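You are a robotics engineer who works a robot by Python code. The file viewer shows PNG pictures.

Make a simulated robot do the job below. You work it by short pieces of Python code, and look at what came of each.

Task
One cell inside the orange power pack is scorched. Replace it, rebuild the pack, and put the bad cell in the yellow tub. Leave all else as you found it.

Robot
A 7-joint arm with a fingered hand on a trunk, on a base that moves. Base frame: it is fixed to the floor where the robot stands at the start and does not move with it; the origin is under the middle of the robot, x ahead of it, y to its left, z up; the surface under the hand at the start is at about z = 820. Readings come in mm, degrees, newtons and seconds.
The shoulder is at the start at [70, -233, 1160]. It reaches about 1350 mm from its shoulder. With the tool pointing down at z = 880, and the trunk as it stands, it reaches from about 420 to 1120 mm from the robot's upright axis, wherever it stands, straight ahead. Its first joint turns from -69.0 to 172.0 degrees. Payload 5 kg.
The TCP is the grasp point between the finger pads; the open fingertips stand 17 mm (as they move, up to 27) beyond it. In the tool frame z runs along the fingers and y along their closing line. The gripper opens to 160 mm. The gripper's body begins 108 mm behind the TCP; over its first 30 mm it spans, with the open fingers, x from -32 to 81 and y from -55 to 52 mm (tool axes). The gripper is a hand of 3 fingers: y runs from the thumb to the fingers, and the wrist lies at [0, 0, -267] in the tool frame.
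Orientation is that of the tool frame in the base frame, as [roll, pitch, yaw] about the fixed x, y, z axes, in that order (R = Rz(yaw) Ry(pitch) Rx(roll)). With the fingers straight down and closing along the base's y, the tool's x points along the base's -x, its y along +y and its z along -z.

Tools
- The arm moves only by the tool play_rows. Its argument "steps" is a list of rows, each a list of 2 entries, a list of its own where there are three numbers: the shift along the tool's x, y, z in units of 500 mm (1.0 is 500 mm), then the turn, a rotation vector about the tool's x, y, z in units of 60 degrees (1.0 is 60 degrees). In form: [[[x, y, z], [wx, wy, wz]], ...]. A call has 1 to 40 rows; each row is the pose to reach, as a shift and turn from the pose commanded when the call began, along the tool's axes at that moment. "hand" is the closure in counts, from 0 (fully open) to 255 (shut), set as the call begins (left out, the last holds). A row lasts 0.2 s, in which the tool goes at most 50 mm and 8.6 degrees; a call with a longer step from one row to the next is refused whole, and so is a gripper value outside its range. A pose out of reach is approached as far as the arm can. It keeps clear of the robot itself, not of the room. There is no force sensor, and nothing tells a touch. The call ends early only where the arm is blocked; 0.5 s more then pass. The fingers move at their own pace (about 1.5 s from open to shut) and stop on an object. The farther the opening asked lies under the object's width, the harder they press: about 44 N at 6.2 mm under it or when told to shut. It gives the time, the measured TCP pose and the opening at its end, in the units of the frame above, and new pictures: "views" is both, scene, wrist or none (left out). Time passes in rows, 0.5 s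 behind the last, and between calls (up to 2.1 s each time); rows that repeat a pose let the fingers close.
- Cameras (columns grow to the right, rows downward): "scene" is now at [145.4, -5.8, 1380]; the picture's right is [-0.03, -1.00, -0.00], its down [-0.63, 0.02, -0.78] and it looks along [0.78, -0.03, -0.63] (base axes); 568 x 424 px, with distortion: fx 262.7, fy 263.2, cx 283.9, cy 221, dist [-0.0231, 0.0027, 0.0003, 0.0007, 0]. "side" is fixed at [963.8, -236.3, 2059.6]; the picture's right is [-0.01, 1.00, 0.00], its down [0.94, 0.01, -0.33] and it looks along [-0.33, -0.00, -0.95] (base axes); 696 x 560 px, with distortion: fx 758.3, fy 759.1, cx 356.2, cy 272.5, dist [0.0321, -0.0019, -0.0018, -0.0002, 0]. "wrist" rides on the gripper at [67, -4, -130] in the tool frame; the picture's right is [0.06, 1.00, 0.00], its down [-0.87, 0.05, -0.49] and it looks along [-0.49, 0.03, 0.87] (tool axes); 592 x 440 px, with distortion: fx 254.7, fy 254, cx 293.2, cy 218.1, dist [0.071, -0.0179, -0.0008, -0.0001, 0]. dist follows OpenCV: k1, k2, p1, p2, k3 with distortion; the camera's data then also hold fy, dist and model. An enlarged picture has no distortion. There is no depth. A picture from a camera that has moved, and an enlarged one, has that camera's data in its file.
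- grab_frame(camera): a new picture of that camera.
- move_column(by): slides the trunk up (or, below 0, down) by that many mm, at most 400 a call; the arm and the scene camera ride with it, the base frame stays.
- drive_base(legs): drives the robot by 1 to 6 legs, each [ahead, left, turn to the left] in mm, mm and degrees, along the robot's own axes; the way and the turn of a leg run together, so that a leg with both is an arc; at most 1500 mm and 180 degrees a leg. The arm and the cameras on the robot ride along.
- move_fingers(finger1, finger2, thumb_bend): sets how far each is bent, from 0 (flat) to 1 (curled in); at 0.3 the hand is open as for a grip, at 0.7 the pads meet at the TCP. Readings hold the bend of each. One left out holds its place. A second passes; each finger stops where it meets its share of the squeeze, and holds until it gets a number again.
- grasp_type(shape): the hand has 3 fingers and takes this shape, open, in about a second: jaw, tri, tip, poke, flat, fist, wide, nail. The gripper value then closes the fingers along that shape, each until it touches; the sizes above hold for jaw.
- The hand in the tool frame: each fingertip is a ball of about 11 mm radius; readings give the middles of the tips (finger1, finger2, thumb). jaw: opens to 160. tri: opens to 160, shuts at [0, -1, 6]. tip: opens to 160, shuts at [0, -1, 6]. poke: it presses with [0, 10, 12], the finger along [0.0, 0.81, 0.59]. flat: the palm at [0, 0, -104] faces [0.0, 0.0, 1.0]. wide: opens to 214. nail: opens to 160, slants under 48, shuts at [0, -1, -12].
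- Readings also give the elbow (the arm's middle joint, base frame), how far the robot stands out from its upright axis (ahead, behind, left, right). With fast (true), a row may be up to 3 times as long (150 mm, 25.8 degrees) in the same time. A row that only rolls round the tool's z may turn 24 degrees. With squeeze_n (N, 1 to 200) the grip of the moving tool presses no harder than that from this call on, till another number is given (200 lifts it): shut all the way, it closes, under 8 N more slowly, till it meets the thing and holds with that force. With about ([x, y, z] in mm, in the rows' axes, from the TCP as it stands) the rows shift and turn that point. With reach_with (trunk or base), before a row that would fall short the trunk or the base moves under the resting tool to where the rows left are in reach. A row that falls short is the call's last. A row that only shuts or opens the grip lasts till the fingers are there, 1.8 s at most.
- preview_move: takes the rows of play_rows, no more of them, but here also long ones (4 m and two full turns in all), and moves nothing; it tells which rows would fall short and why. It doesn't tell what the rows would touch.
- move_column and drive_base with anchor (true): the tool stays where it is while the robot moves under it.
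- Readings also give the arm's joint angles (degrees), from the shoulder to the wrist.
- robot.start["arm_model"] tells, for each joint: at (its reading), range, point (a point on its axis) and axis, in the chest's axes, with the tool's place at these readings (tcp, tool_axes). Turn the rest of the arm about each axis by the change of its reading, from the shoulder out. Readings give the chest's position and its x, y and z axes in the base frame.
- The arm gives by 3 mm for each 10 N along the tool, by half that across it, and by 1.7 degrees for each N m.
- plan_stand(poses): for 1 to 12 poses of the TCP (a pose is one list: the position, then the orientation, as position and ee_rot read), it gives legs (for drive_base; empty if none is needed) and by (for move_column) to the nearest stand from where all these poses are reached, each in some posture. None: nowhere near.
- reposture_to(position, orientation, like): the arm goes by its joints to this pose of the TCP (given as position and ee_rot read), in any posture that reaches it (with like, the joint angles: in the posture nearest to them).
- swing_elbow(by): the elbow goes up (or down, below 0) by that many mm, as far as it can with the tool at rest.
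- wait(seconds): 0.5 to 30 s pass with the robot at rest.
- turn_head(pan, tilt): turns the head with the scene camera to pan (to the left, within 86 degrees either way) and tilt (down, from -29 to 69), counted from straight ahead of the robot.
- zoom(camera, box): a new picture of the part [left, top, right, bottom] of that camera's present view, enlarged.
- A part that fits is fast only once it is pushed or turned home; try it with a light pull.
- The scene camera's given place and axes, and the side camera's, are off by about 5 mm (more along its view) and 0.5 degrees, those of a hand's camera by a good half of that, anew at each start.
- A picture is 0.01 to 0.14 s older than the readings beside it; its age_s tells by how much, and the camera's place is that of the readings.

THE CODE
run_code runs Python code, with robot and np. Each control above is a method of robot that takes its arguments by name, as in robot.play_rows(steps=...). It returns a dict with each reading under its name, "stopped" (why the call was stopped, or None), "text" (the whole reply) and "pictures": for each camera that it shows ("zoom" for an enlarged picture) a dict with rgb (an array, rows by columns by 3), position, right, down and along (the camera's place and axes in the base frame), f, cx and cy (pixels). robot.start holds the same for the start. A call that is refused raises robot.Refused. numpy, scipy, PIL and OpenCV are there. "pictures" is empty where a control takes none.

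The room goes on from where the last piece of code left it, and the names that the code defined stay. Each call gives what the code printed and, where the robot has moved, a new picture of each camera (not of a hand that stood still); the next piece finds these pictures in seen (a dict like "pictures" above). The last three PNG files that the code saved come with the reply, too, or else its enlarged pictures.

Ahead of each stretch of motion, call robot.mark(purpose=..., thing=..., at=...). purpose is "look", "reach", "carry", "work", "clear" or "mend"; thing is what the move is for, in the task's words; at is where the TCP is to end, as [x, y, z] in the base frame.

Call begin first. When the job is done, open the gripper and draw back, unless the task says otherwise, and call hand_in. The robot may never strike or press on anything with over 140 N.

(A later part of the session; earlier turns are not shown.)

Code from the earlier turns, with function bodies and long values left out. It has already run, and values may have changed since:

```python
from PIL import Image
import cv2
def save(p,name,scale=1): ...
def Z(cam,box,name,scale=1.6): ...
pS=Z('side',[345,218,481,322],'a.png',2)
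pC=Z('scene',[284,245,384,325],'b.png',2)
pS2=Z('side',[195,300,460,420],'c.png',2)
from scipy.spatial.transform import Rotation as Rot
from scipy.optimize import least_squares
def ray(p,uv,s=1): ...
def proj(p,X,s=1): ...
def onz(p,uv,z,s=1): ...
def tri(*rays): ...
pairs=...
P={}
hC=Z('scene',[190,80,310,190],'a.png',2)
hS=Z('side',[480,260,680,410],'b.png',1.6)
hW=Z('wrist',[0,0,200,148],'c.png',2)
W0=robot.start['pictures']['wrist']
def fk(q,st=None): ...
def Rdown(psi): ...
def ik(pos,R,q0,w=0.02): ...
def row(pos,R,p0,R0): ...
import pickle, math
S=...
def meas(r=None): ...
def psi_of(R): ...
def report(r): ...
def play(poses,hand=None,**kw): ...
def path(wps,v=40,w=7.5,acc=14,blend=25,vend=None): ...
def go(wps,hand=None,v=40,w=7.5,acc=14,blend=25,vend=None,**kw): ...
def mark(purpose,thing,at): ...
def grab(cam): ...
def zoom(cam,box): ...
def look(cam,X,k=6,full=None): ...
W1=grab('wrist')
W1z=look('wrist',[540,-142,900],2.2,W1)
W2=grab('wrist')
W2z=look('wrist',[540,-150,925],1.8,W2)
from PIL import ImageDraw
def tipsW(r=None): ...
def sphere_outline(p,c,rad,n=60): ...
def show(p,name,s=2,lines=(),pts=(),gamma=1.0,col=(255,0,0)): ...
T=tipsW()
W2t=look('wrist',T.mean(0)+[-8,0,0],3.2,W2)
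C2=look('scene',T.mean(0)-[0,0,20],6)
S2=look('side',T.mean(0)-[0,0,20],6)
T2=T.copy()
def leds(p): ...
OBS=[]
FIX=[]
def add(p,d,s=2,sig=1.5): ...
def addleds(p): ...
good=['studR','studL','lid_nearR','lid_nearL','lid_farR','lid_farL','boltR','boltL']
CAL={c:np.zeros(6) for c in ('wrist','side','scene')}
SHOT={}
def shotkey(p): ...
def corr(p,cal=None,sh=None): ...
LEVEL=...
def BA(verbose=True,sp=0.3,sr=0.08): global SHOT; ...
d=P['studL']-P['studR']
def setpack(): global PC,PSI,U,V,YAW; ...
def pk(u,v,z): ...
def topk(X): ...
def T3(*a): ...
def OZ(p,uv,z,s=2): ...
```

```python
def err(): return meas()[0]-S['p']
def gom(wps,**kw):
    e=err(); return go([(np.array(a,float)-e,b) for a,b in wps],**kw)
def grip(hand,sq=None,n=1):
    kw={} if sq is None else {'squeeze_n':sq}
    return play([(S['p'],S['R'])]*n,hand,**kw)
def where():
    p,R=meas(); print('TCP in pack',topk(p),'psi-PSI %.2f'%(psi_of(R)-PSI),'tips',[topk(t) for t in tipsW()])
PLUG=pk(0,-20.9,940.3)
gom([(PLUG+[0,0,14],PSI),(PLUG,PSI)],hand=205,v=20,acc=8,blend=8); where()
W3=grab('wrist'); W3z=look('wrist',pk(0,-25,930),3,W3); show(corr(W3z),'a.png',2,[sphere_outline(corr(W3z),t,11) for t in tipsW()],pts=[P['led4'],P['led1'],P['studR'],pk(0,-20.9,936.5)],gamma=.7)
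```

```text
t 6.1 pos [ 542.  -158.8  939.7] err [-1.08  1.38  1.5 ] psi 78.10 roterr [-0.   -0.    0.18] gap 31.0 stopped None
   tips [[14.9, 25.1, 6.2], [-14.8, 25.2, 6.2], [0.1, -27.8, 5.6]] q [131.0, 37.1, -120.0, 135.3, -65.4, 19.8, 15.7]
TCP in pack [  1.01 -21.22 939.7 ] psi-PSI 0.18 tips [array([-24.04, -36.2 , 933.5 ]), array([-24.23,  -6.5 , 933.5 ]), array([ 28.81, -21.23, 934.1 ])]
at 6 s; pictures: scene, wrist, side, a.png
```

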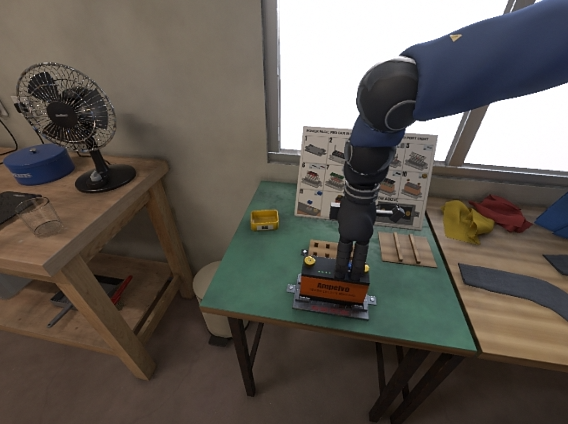

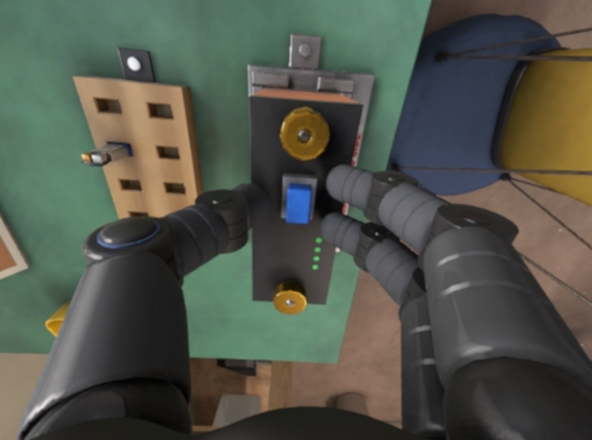

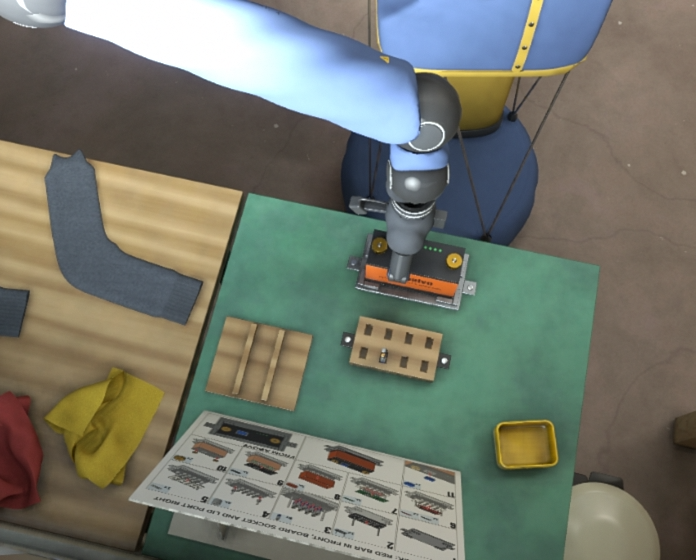

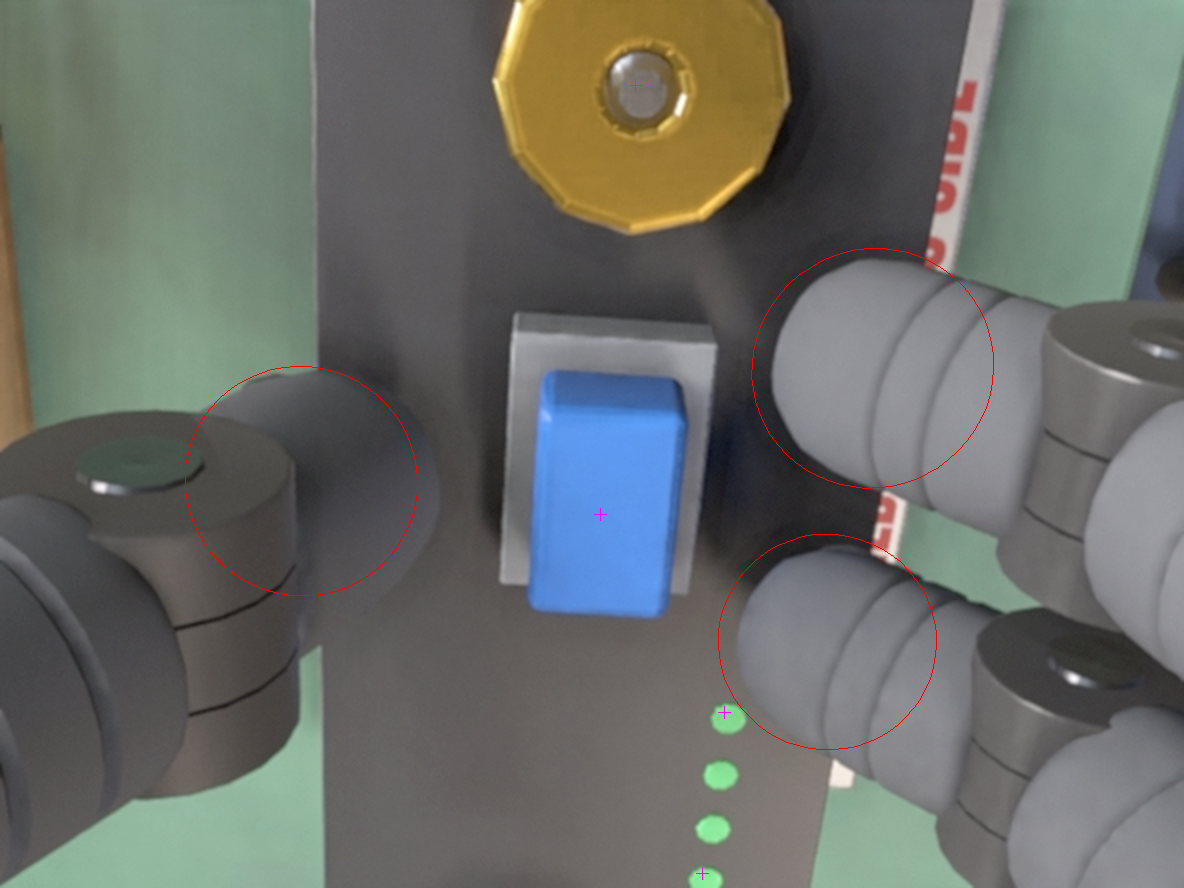

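```python
addleds(look('wrist',pk(-10,20,920),3,W3)); add(W3z,{'studR':(640,87)})
W3y=look('wrist',P['studL'],5,W3); save(W3y,'b.png',2)
r=play([(S['p']+[0,0,0.7]-0.5*U,S['R'])]*2,255,squeeze_n=25); where()
W4z=look('wrist',pk(0,-25,930),3); show(corr(W4z),'a.png',2,[sphere_outline(corr(W4z),t,11) for t in tipsW()],pts=[P['led4'],P['led1'],P['studR'],pk(0,-20.9,936.5)],gamma=.7)
```

```text
t 7.4 pos [ 541.  -159.1  938.8] err [-1.59  0.97 -0.1 ] psi 78.10 roterr [-0.12 -0.08  0.18] gap 16.0 stopped None
   tips [[14.2, 13.9, 5.2], [-14.9, 14.3, 5.6], [-0.1, -21.5, 3.6]] q [131.0, 37.2, -120.0, 135.2, -65.4, 20.0, 15.7]
TCP in pack [  0.1  -21.72 938.8 ] psi-PSI 0.18 tips [array([-13.75, -35.98, 933.6 ]), array([-14.24,  -6.88, 933.15]), array([ 21.6 , -21.56, 935.24])]
at 7 s; pictures: scene, wrist, side, b.png, a.png
```

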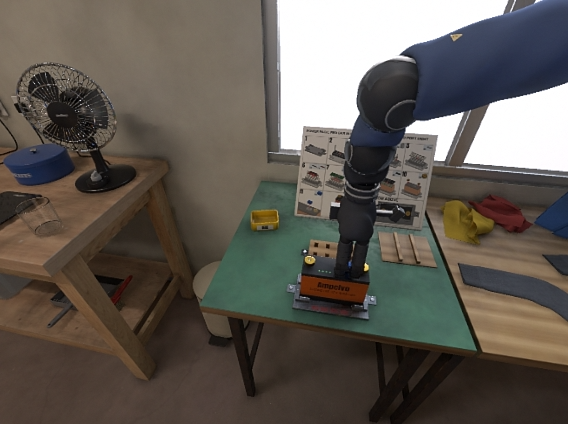

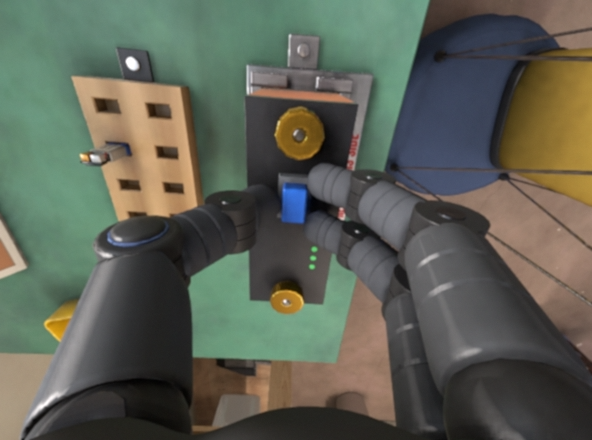

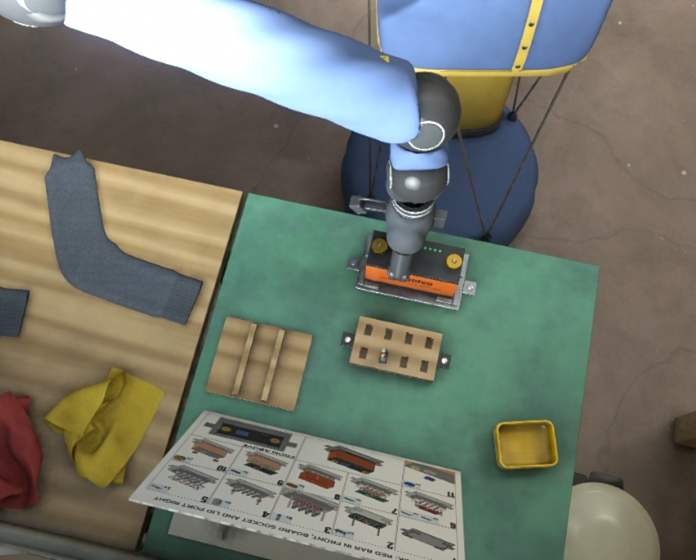

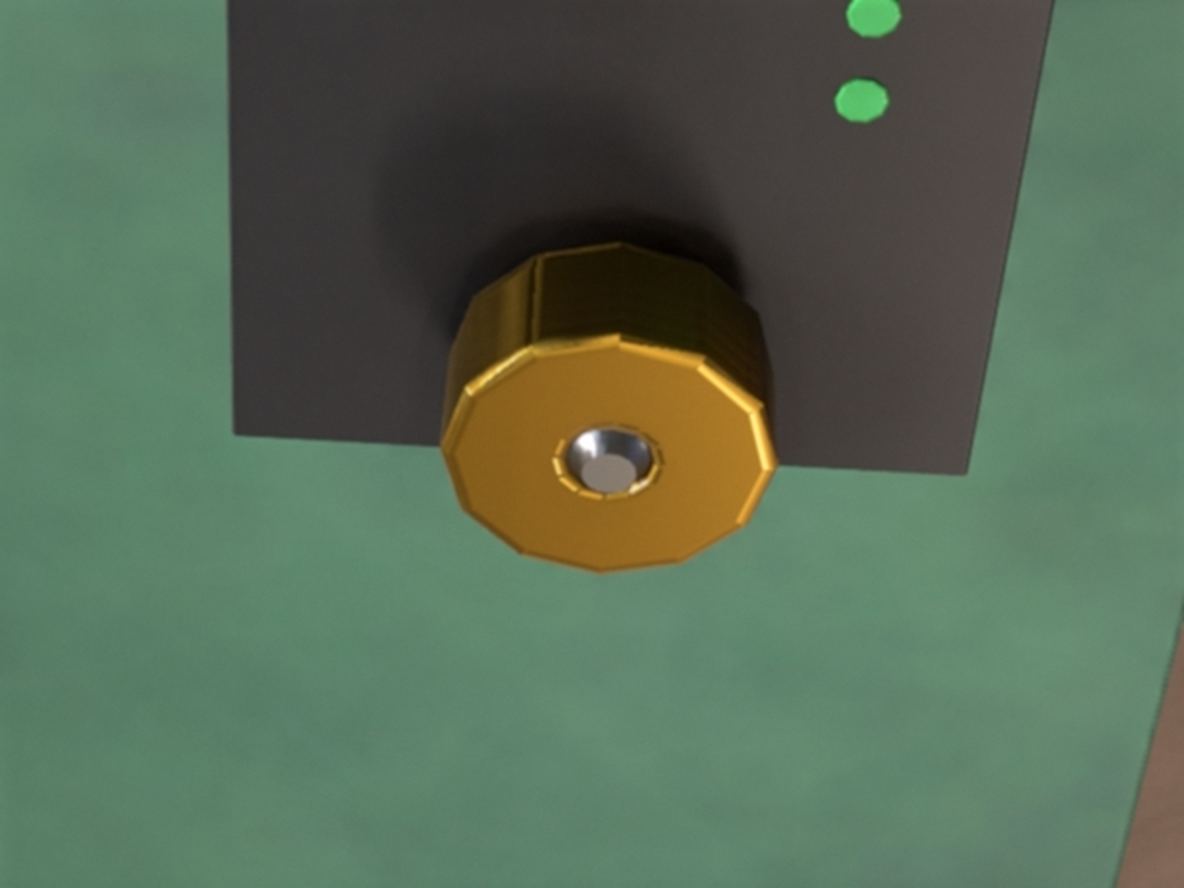

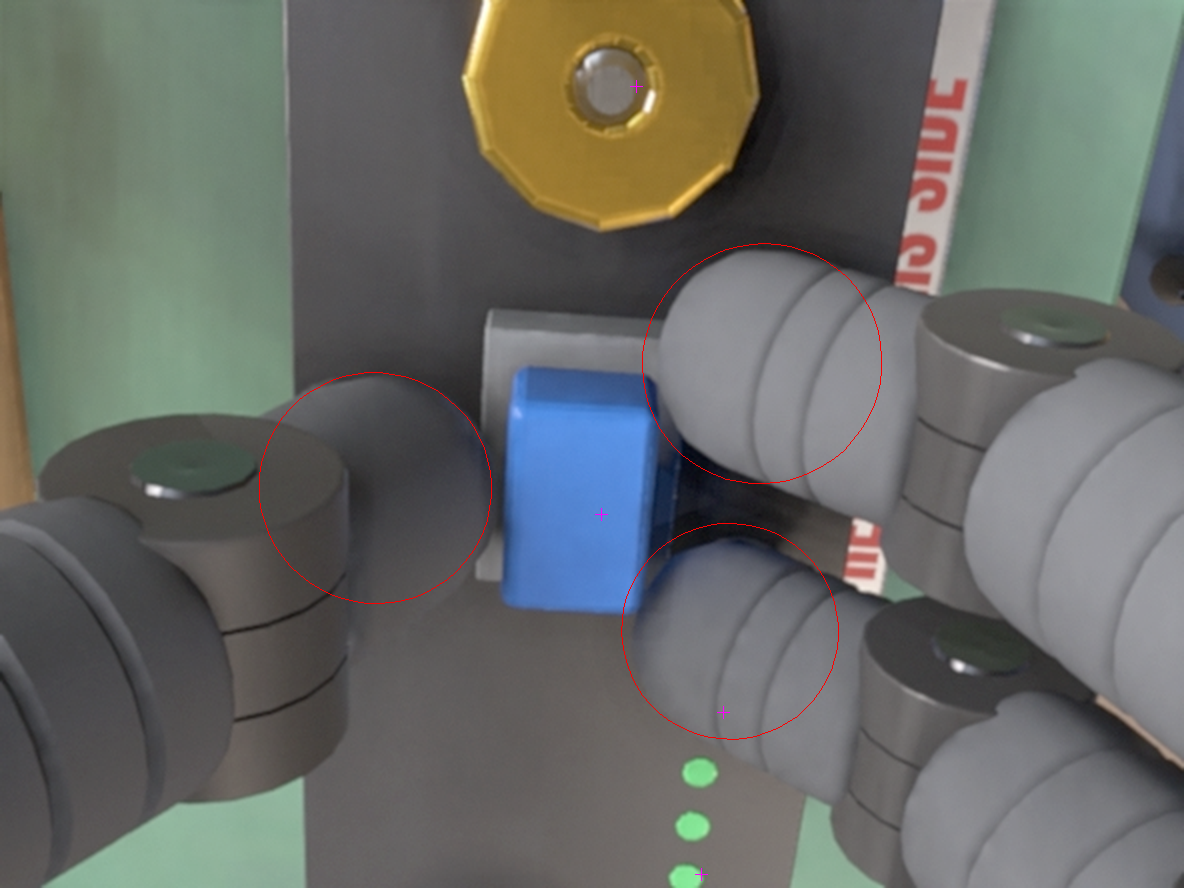

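```python
add(W3y,{'studL':(608,473),'lid_farL':(234,434),'lid_nearL':(968,474)})
pS_b=zoom('side',[345,218,481,322]); pC_b=zoom('scene',[284,245,384,325])
show(pS_b,'a.png',2); show(corr(pC_b),'b.png',2,pts=[P[k] for k in ('boltL','boltR','studL','lid_nearL','lid_nearR','lid_farL')])
print(S['last']['text'])
```

```text
t: 7.4
position: [541.0, -159.1, 938.8]
ee_rot: [-179.9, -0.1, -101.9]
finger_gap: 16.0
shape: jaw
bend: [0.68, 0.68, 0.65]
fingertips: [[14.2, 13.9, 5.2], [-14.9, 14.3, 5.6], [-0.1, -21.5, 3.6]]
joint angles: [131.0, 37.2, -120.0, 135.2, -65.4, 20.0, 15.7]
elbow: [434.7, -544.7, 1449.6]
joints allow a turn about the tool's z of: [150.0, -180.0]
trunk travel left (down, up): [-550.0, 390.0]
robot x, y, heading: [0.2, -0.8, -0.0]
stands out: [619.0, 280.0, 280.0, 646.0]
chest position: [4.5, -4.9, 1159.4]
chest axes: [[1.0, 0.0, -0.0033], [0.0, 1.0, 0.0036], [0.0033, -0.0036, 1.0]]
head pan, tilt: [-1.9, 38.6]
at 7 s; pictures: a.png, b.png
```

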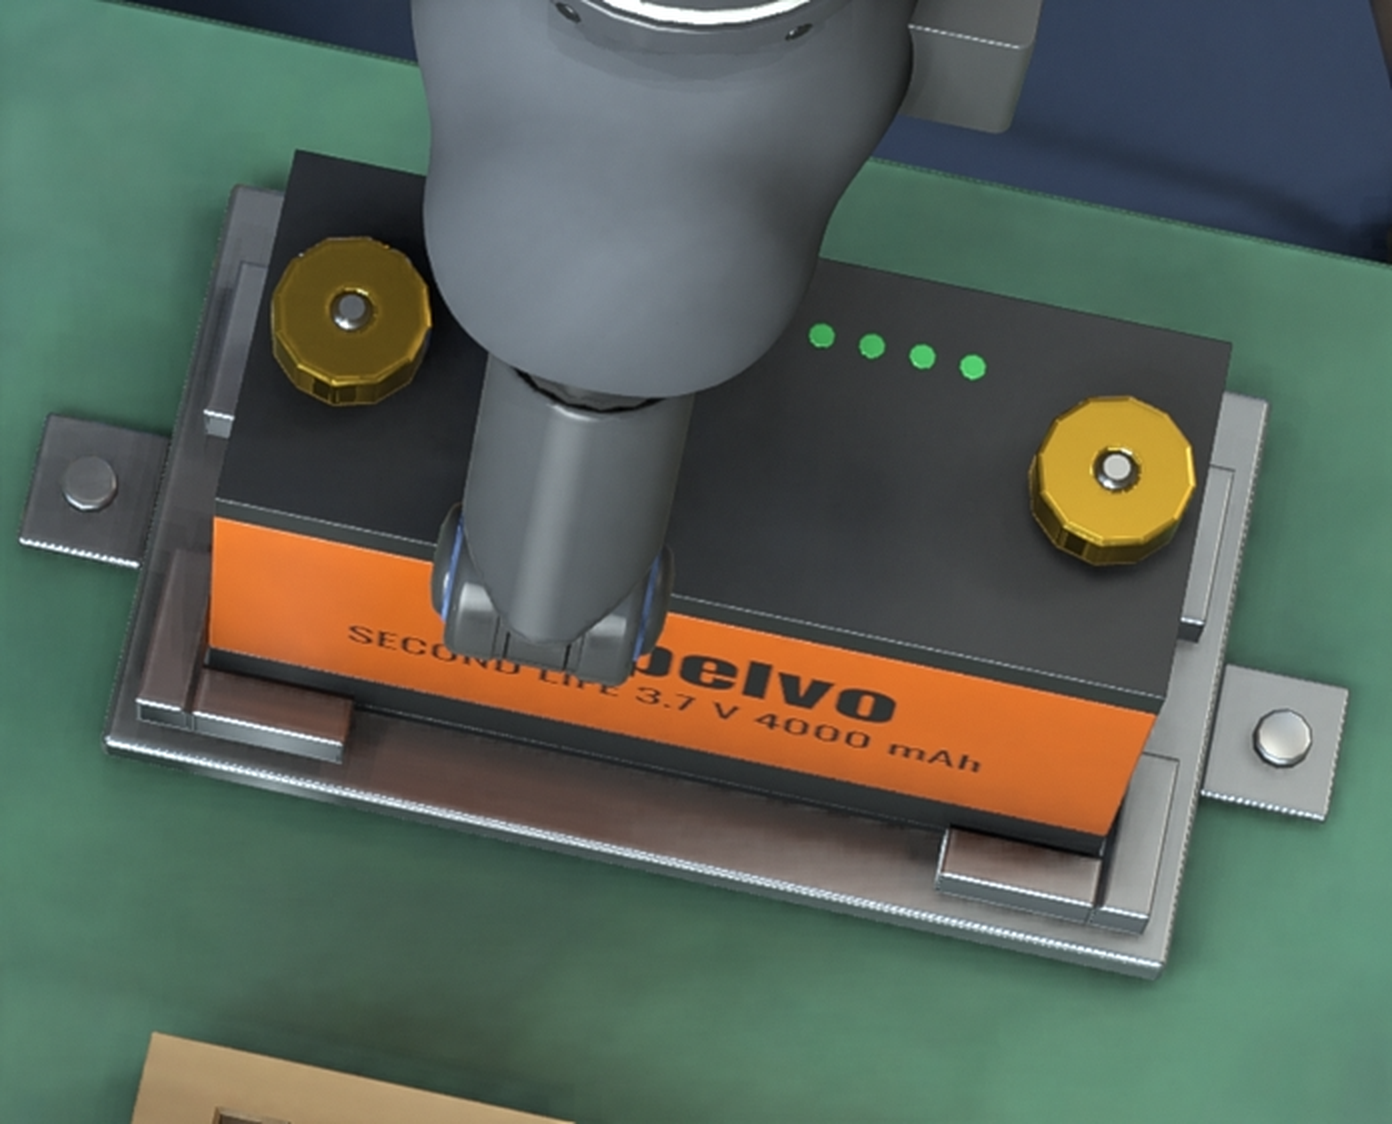

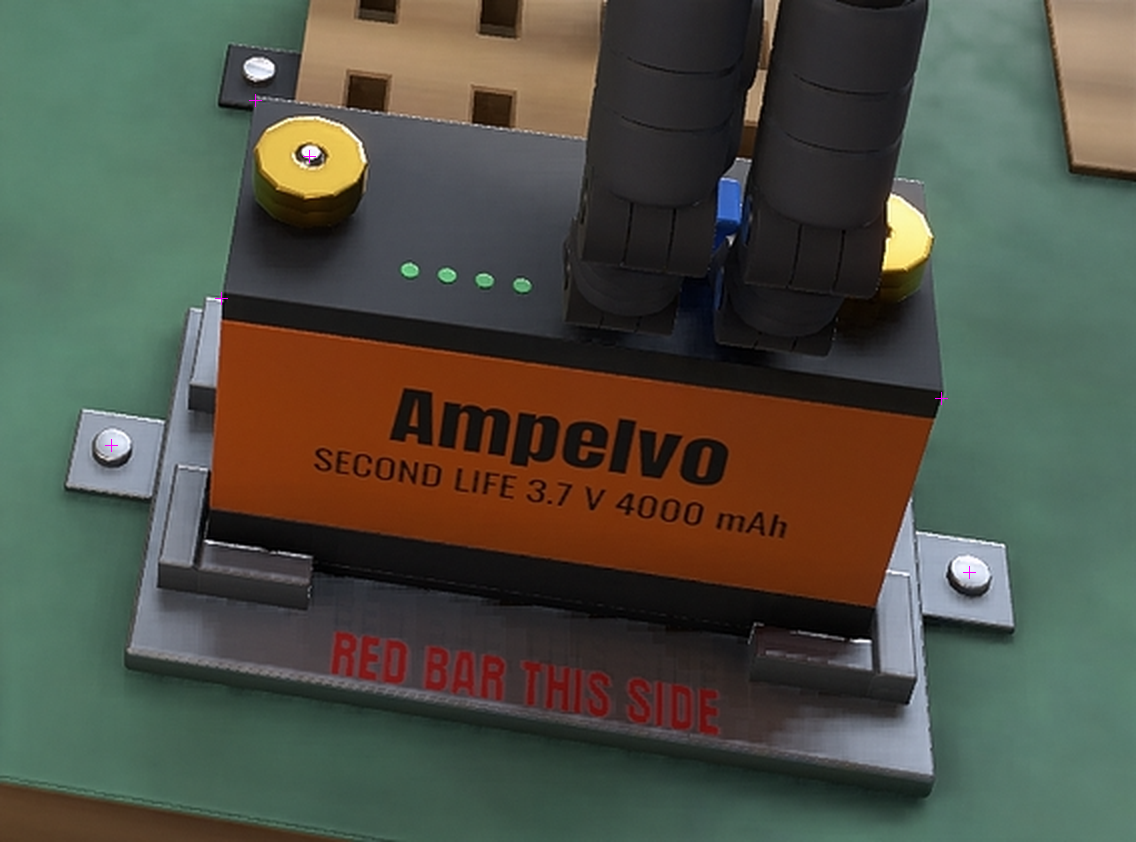

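```python
mark('work','blue plug: pull it out',PLUG+[0,0,30])
r=go([(S['p']+[0,0,6]-0.5*U,PSI)],v=3,acc=3); where()
W4z=look('wrist',pk(0,-25,930),3); show(corr(W4z),'a.png',2,[sphere_outline(corr(W4z),t,11) for t in tipsW()],pts=[P['led4'],P['led1'],P['studR'],pk(0,-20.9,936.5)],gamma=.7)
pC_b=zoom('scene',[284,245,384,325]); show(corr(pC_b),'b.png',2,pts=[P[k] for k in ('boltL','boltR','studL','lid_nearL','lid_nearR','lid_farL')],gamma=.7)
```

```text
t 8.5 pos [ 541.8 -159.7  944.4] err [-0.3   0.27 -0.5 ] psi 78.20 roterr [-0.14 -0.17  0.28] gap 12.6 stopped None
   tips [[15.1, 13.3, 6.2], [-15.5, 13.4, 6.3], [0.2, -19.3, 3.4]] q [131.9, 37.1, -120.2, 135.3, -65.2, 20.5, 15.8]
TCP in pack [  1.01 -22.14 944.4 ] psi-PSI 0.28 tips [array([-12.2 , -37.32, 938.18]), array([-12.45,  -6.72, 938.03]), array([ 20.32, -22.25, 941.07])]
at 8 s; pictures: scene, wrist, side, a.png, b.png
```

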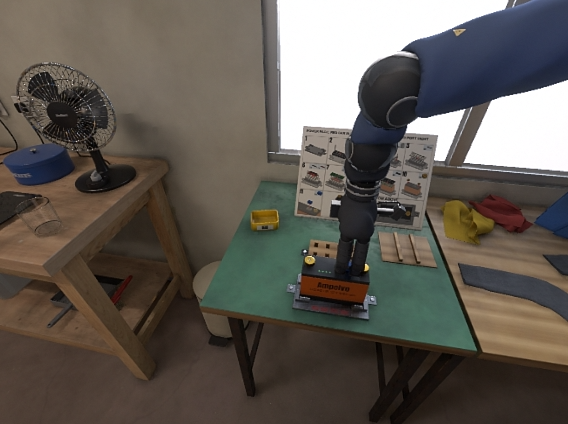

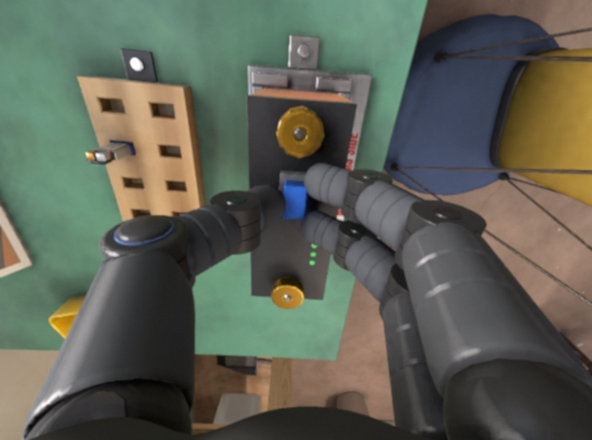

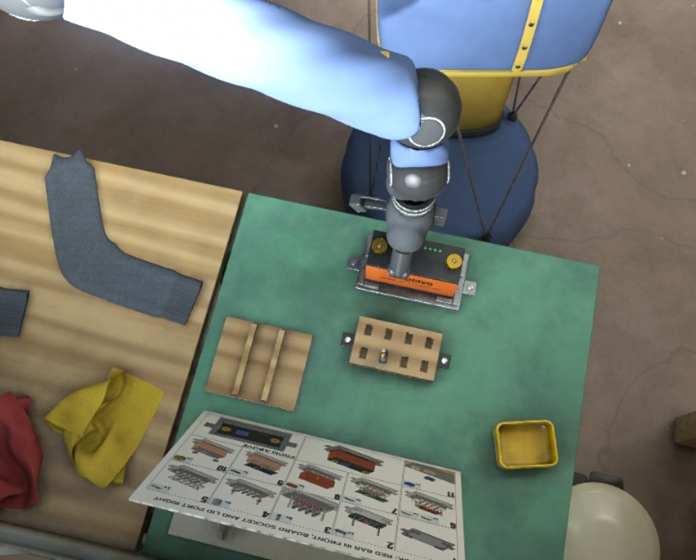

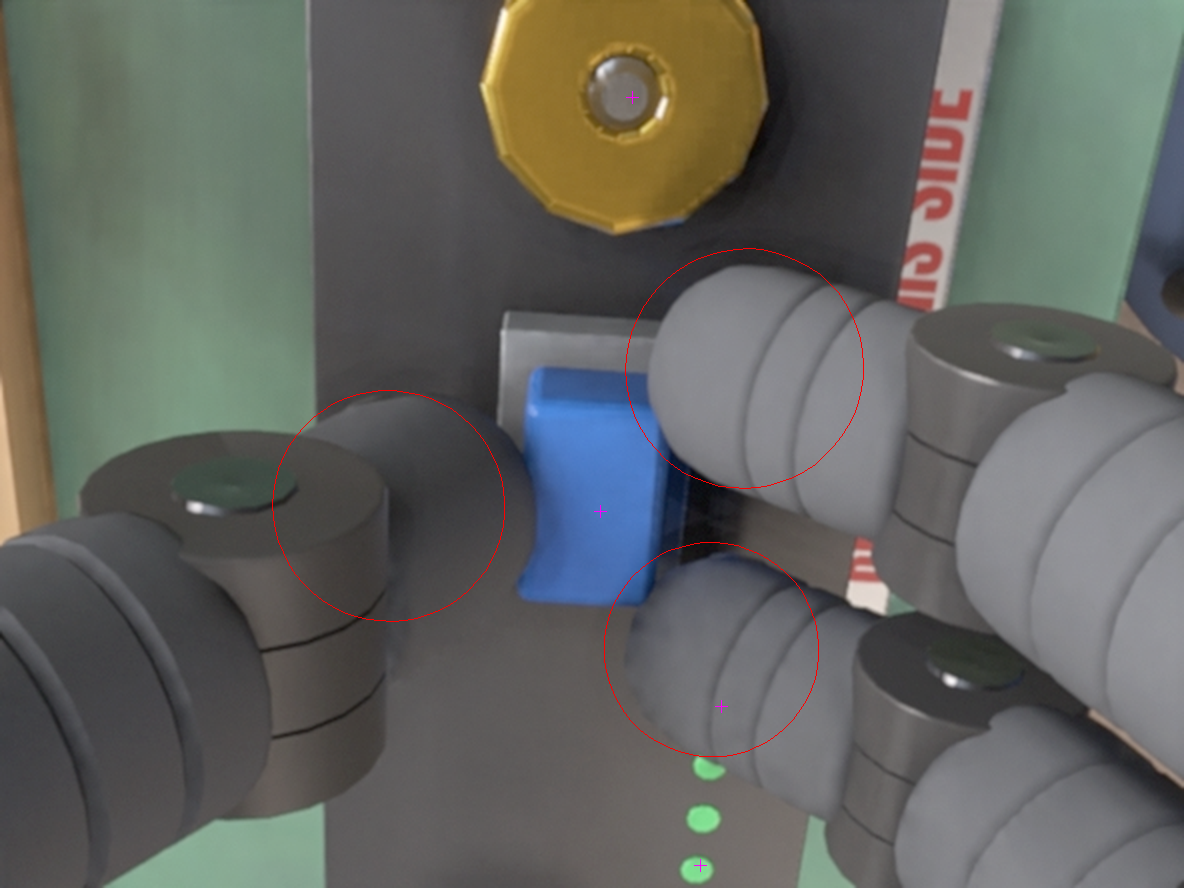

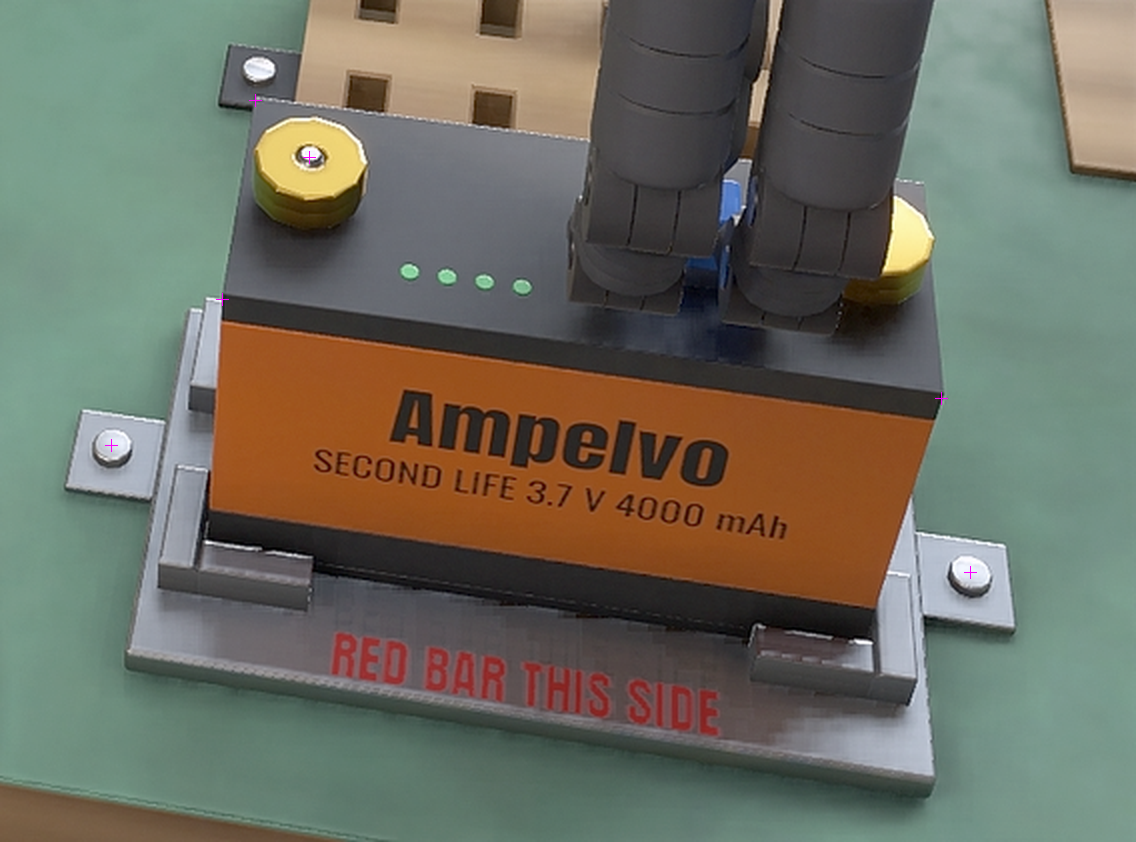

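```python
Wn=grab('wrist'); print(Wn['position'],Wn['tool'][0], Wn['tool'][1].T@(Wn['position']-Wn['tool'][0]))
for p in (W0,W1,W2,W3,W3z,W4z): print(p['tool'][1].T@(p['position']-p['tool'][0]), (p['tool'][1].T@np.array([p['right'],p['down'],p['along']]).T).T.ravel()*100)
def toolx(p,uv,x,s=2):
    o,d=ray(corr(p),uv,s); tp,tR=p['tool']; o=tR.T@(o-tp);d=tR.T@d; return o+d*(x-o[0])/d[0]
for x in (11,12,13):
    print(x,'thumb DIP',toolx(W3z,(140,465),x),'PIP',toolx(W3,(243,473),x+2),'f1 DIP',toolx(W3z,(1160,338),15+x),'f2 DIP',toolx(W3z,(1108,660),-15+x))
    print(x,'now thumb DIP',toolx(W4z,(235,485),x),'f1 DIP',toolx(W4z,(1045,342),15+x),'f2 DIP',toolx(W4z,(975,660),-15+x))
a=look('scene',pk(-15,-21,935),8); show(corr(a),'a.png',2,[sphere_outline(corr(a),t,11) for t in tipsW()],gamma=.55)
a=look('wrist',pk(8,-21,935),6); show(corr(a),'b.png',2,gamma=.5)
show(hC,'c.png',2,gamma=.5); Image.open('c.png').crop((240,600,400,790)).resize((800,950),Image.LANCZOS).save('c.png')
```

```text
[ 531.6 -224.8 1074.2] [ 541.8 -159.7  944.4] [  66.04   -3.78 -129.67]
[  66.25   -4.2  -129.47] [  6.25  99.81  -0.17 -86.78   5.35 -49.4  -49.3    3.23  86.94]
[  65.72   -5.67 -128.37] [  6.43  99.79   0.27 -86.89   5.72 -49.17 -49.09   2.93  87.08]
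[  65.46   -6.2  -128.  ] [  6.48  99.79   0.16 -87.01   5.72 -48.96 -48.86   3.03  87.2 ]
[  65.81   -4.36 -128.8 ] [  6.17  99.81   0.22 -86.89   5.47 -49.21 -49.12   2.85  87.05]
[  65.81   -4.36 -128.8 ] [  6.17  99.81   0.22 -86.89   5.47 -49.21 -49.12   2.85  87.05]
[  66.04   -3.78 -129.67] [  6.07  99.81  -0.01 -86.81   5.27 -49.35 -49.26   3.    86.97]
11 thumb DIP [ 11.   -37.38 -15.3 ] PIP [ 13.   -61.08 -54.15] f1 DIP [ 26.    43.47 -12.09] f2 DIP [ -4.    46.34 -12.14]
11 now thumb DIP [ 11.   -29.68 -16.05] f1 DIP [ 26.    34.52 -12.41] f2 DIP [ -4.    34.64 -12.07]
12 thumb DIP [ 12.   -36.79 -17.36] PIP [ 14.   -60.02 -55.56] f1 DIP [ 27.    42.26 -15.  ] f2 DIP [ -3.    45.61 -13.81]
12 now thumb DIP [ 12.   -29.22 -18.11] f1 DIP [ 27.    33.56 -15.32] f2 DIP [ -3.    34.09 -13.74]
13 thumb DIP [ 13.   -36.2  -19.43] PIP [ 15.   -58.97 -56.97] f1 DIP [ 28.    41.05 -17.91] f2 DIP [ -2.    44.88 -15.47]
13 now thumb DIP [ 13.   -28.76 -20.16] f1 DIP [ 28.    32.59 -18.23] f2 DIP [ -2.    33.53 -15.41]
at 8 s; pictures: a.png, b.png, c.png
```

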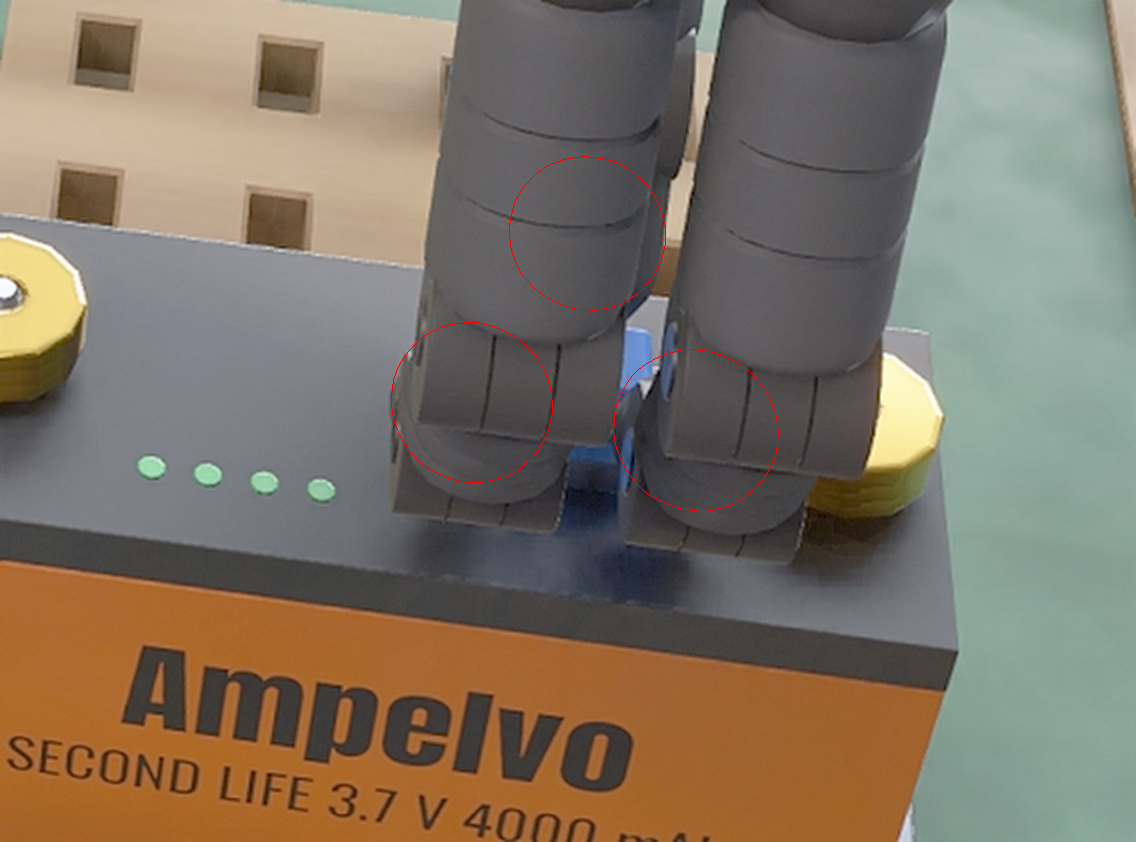

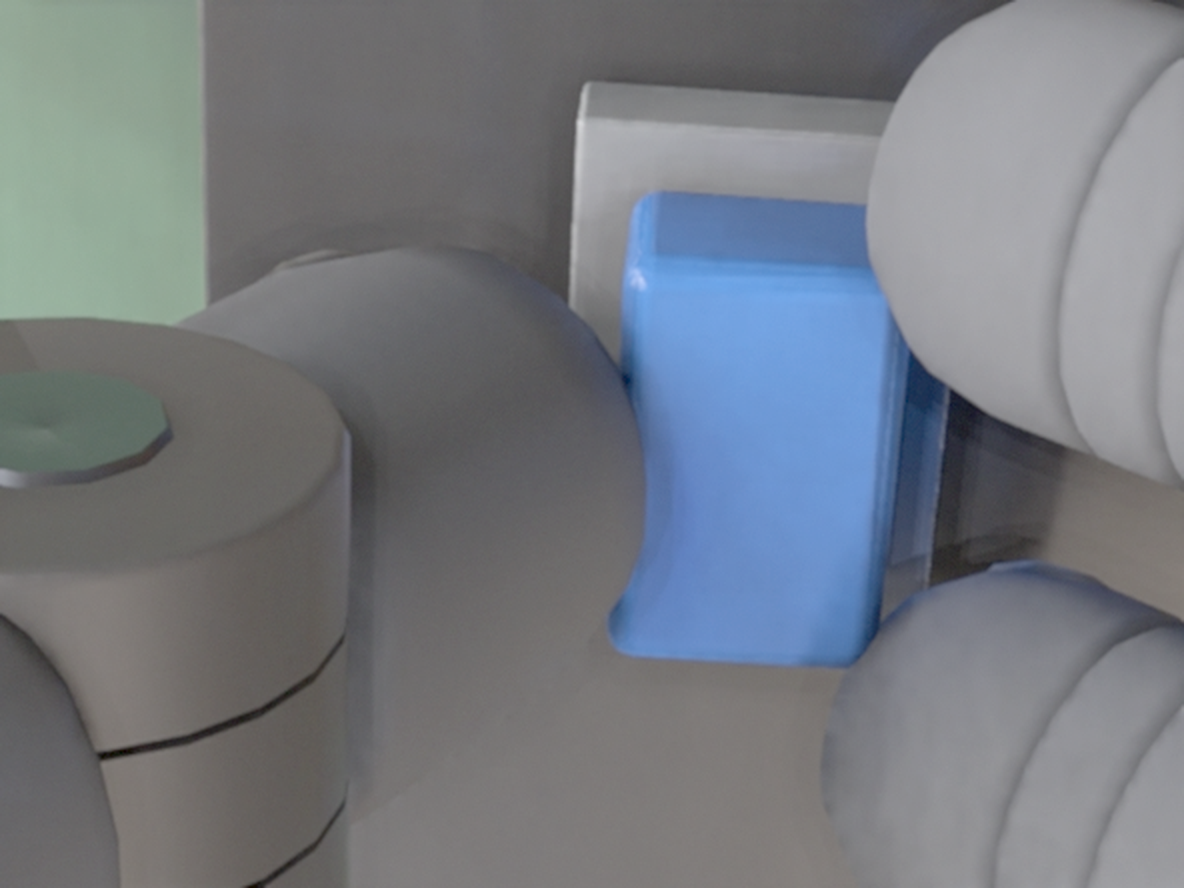

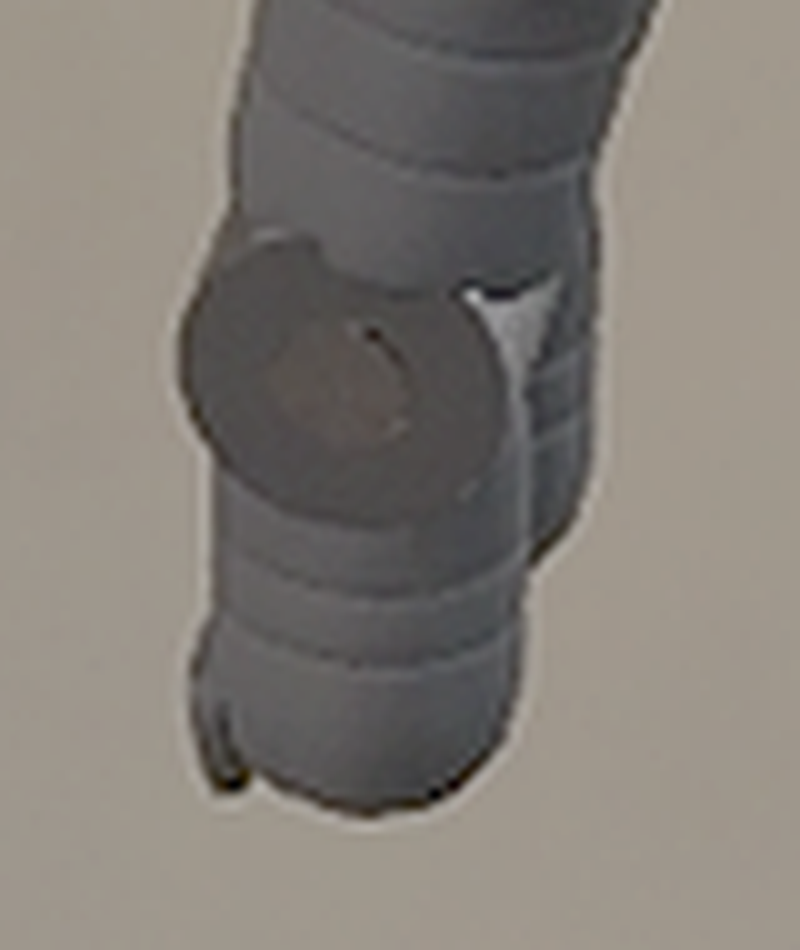

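```python
CT=np.array([66.15,-4.0,-129.6]); 
CR=Rot.from_matrix([W0['tool'][1].T@np.array([W0['right'],W0['down'],W0['along']]).T,Wn['tool'][1].T@np.array([Wn['right'],Wn['down'],Wn['along']]).T]).mean().as_matrix()
def tool_of(p):
    Rc=Rot.from_matrix(np.array([p['right'],p['down'],p['along']]).T).as_matrix(); R=Rc@CR.T; return np.array(p['position'])-R@CT,R
def now(): return tool_of(robot.grab_frame(camera='wrist')['pictures']['wrist'])
for o in OBS+FIX:
    if o[0]['cam']=='wrist': o[0]['tool']=tool_of(o[0])
for p in (W0,W1,W2,W3,W4z): p['tool']=tool_of(p); print(p['tool'][0])
t0=np.array([[15,90.5,6],[-15,90.5,6],[0,-92,5]])@W0['tool'][1].T+W0['tool'][0]
rad=[11,11,12]
for p,n,s in ((hC,'a.png',2),(hS,'b.png',1.6),(W0,'c.png',2)):
    p['cam']={'a.png':'scene','b.png':'side','c.png':'wrist'}[n]
    show(corr(p),n,s*1.5,[sphere_outline(corr(p),t,q) for t,q in zip(t0,rad)],gamma=.6)
Image.open('a.png').crop((350,850,1450,1200)).save('a.png')
Image.open('b.png').crop((50,800,1550,1200)).save('b.png')
Image.open('c.png').crop((150,420,1650,900)).save('c.png')
```

```text
[ 757.63   55.16 1061.69]
[ 590.5  -108.72 1024.63]
[ 535.32 -160.51  975.19]
[ 542.77 -158.86  938.77]
[ 541.76 -159.61  944.45]
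at 8 s; pictures: a.png, b.png, c.png
```

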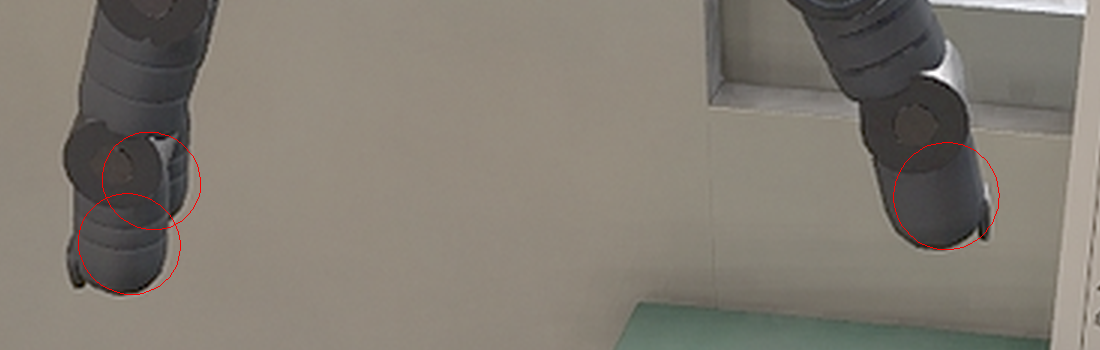

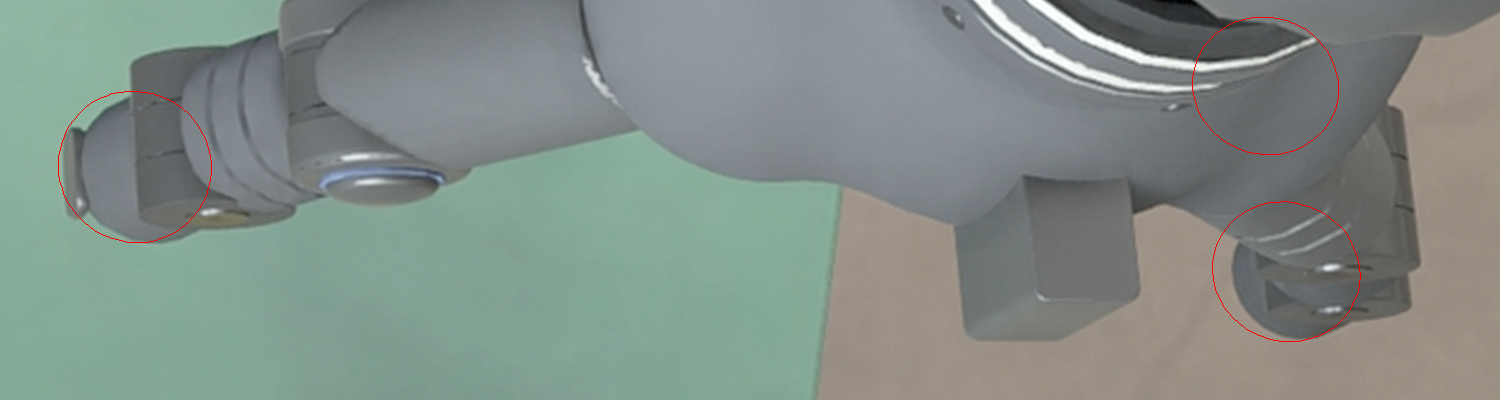

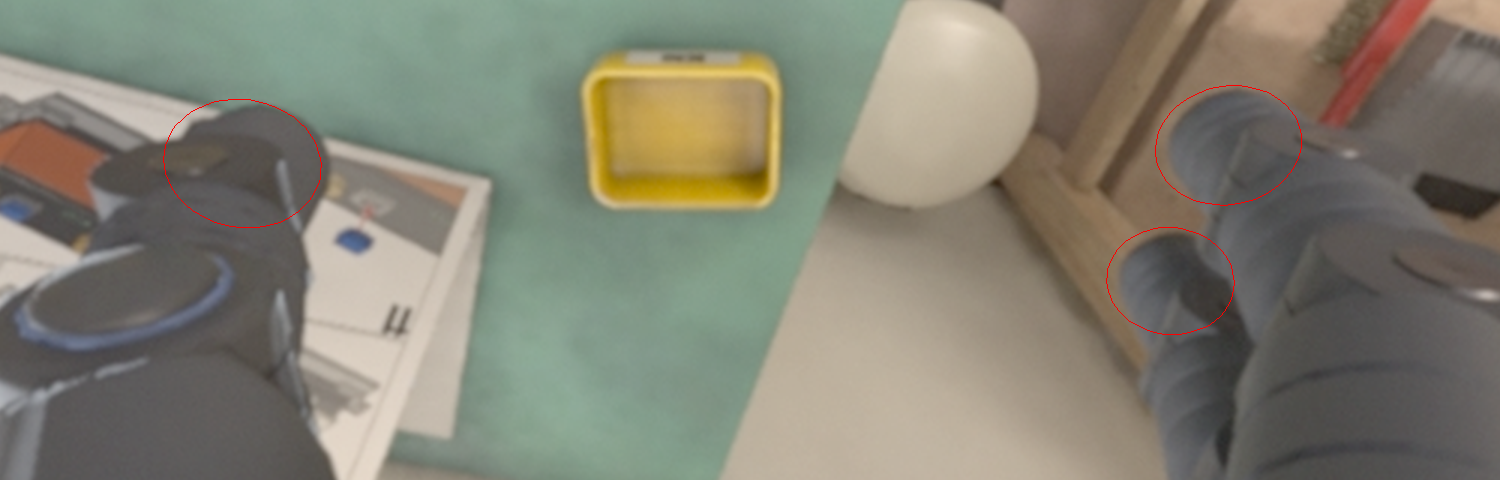

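```python
FIX.clear()
for p in (hC,hS): p['tool']=W0['tool']
for p,i,sh,s in ((hC,0,(-8,2),3),(hC,2,(-11,2),3),(hS,2,(19,2),2.4),(hS,1,(13,1),2.4),(W0,2,(12,1),3),(W0,0,(9,1),3),(W0,1,(11,3),3)):
    FIX.append((p,t0[i],proj(corr(p),t0[i])[0]+np.array(sh)/s,{'scene':.8,'side':1.5,'wrist':.7}[p['cam']]))
BA(); setpack(); print(PC,YAW)
for k in P: print(k,topk(P[k]))
print(topk(now()[0]), topk(S['p']))
print('plug now',OZ(W4z,(590,510),936.5),OZ(W4z,(622,94),934))
```

```text
rms 0.5350580978841897 max 2.7695674749150854
{'wrist': array([-2.27, -0.51, -0.21,  0.12, -0.19, -0.26]), 'side': array([-0.87, -1.09,  2.56, -0.35,  0.36,  0.04]), 'scene': array([ 2.84, -1.91,  4.76,  0.19, -0.17, -0.2 ])}
('scene', np.float64(143.6), np.float64(-7.9), np.float64(1379.9)) [ 0.06  0.    0.02 -0.   -0.01  0.  ]
('scene', np.float64(145.4), np.float64(-5.8), np.float64(1380.0)) [ 0.02 -0.01 -0.01  0.   -0.03  0.  ]
('wrist', np.float64(525.3), np.float64(-225.6), np.float64(1105.0)) [-0.83 -0.    0.45  0.01 -0.01  0.04]
('wrist', np.float64(532.7), np.float64(-224.1), np.float64(1068.5)) [-0.04 -0.13 -0.54 -0.06  0.    0.01]
('wrist', np.float64(555.2), np.float64(-164.4), np.float64(1154.4)) [ 0.48  0.07  0.09  0.02 -0.01 -0.04]
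('wrist', np.float64(691.9), np.float64(51.0), np.float64(1191.5)) [ 0.07 -0.01 -0.05  0.02 -0.02  0.02]
boltL [568.11 -39.04 825.24] [0.44 0.45 0.8 ]
boltR [ 525.45 -238.32  825.28] [0.49 0.44 0.81]
led1 [ 537.7  -100.23  921.05] [0.32 0.32 0.54]
led2 [ 536.04 -108.05  921.08] [0.32 0.32 0.54]
led3 [ 534.37 -115.86  921.08] [0.32 0.32 0.54]
led4 [ 532.7  -123.66  921.1 ] [0.33 0.32 0.54]
lid_farL [591.24 -72.18 920.53] [0.3  0.33 0.55]
lid_farR [ 560.12 -218.26  920.53] [0.43 0.35 0.56]
lid_nearL [533.06 -59.76 920.56] [0.33 0.38 0.55]
lid_nearR [ 502.15 -205.66  920.56] [0.43 0.37 0.57]
rack_fL [ 732.17 -107.16  839.03] [0.45 0.44 0.86]
rack_fR [ 703.38 -243.78  839.01] [0.47 0.46 0.86]
rack_nL [654.36 -90.67 839.04] [0.42 0.43 0.86]
rack_nR [ 624.86 -227.2   838.99] [0.44 0.41 0.86]
rackboltL [695.91 -86.99 825.51] [0.42 0.41 0.86]
rackboltR [ 661.59 -247.02  825.51] [0.47 0.45 0.87]
studL [559.21 -80.33 935.69] [0.31 0.34 0.53]
studR [ 534.19 -197.72  935.59] [0.38 0.32 0.56]
[ 546.7  -139.03    0.  ] -12.064236568565676
studR [  0.03 -60.01 935.59]
studL [ -0.03  60.01 935.69]
lid_nearR [-29.64 -74.47 920.56]
lid_nearL [-29.9   74.67 920.56]
lid_farR [ 29.69 -74.68 920.53]
lid_farL [ 29.58  74.68 920.53]
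boltR [  -0.03 -101.54  825.28]
boltL [  0.04 102.25 825.24]
led1 [-16.9   36.06 921.05]
led4 [-16.9  12.1 921.1]
plug_nR [-11.75 -35.69 935.23]
plug_nL [-12.41 -13.85 935.36]
plug_fR [  1.08 -35.37 935.91]
plug_fL [  0.44 -14.02 935.65]
plate_nR [-63.31 -93.9  824.28]
plate_nL [-63.82  85.88 826.38]
rackboltR [134.93 -81.59 825.51]
rackboltL [135.04  82.08 825.51]
rack_fR [175.12 -69.69 839.01]
tray_nL [ 135.13 -145.06  818.62]
led2 [-16.89  28.06 921.08]
led3 [-16.9   20.08 921.08]
rack_fL [174.72  69.93 839.03]
rack_nL [ 95.18  69.79 839.04]
rack_nR [ 94.87 -69.89 838.99]
[ -0.52 -21.16 944.45] [ -0.12 -21.44 944.9 ]
plug now [  1.33 -20.31 936.5 ] [  1.3  -59.82 934.  ]
at 8 s; pictures: none, as the robot has not moved
```

```python
mark('work','blue plug: pull it out',pk(1,-20.7,952))
r=go([(S['p']+[0,0,6]+1.0*U+0.5*V,PSI)],v=3,acc=3); where()
W4z=look('wrist',pk(0,-25,930),3); show(corr(W4z),'a.png',2,pts=[P['led4'],P['led1'],P['studR'],pk(1,-20.5,938)],gamma=.7)
pC_b=zoom('scene',[284,245,384,325]); show(corr(pC_b),'b.png',2,pts=[P[k] for k in ('boltL','boltR','studL','lid_nearL','lid_nearR','lid_farL')],gamma=.7)
```

```text
t 9.6 pos [ 542.2 -158.   952.2] err [-0.98  1.69  1.3 ] psi 78.20 roterr [-0.02 -0.1   0.26] gap 5.7 stopped None
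   tips [[14.6, 5.3, 3.9], [-14.7, 6.4, 4.2], [-0.7, -10.4, 2.3]] q [132.4, 37.1, -119.8, 134.9, -65.5, 21.5, 15.5]
TCP in pack [ -0.43 -19.49 952.2 ] psi-PSI 0.26 tips [array([ -5.66, -34.12, 948.29]), array([ -6.89,  -4.82, 947.99]), array([  9.97, -18.75, 949.92])]
at 10 s; pictures: scene, wrist, side, a.png, b.png
```

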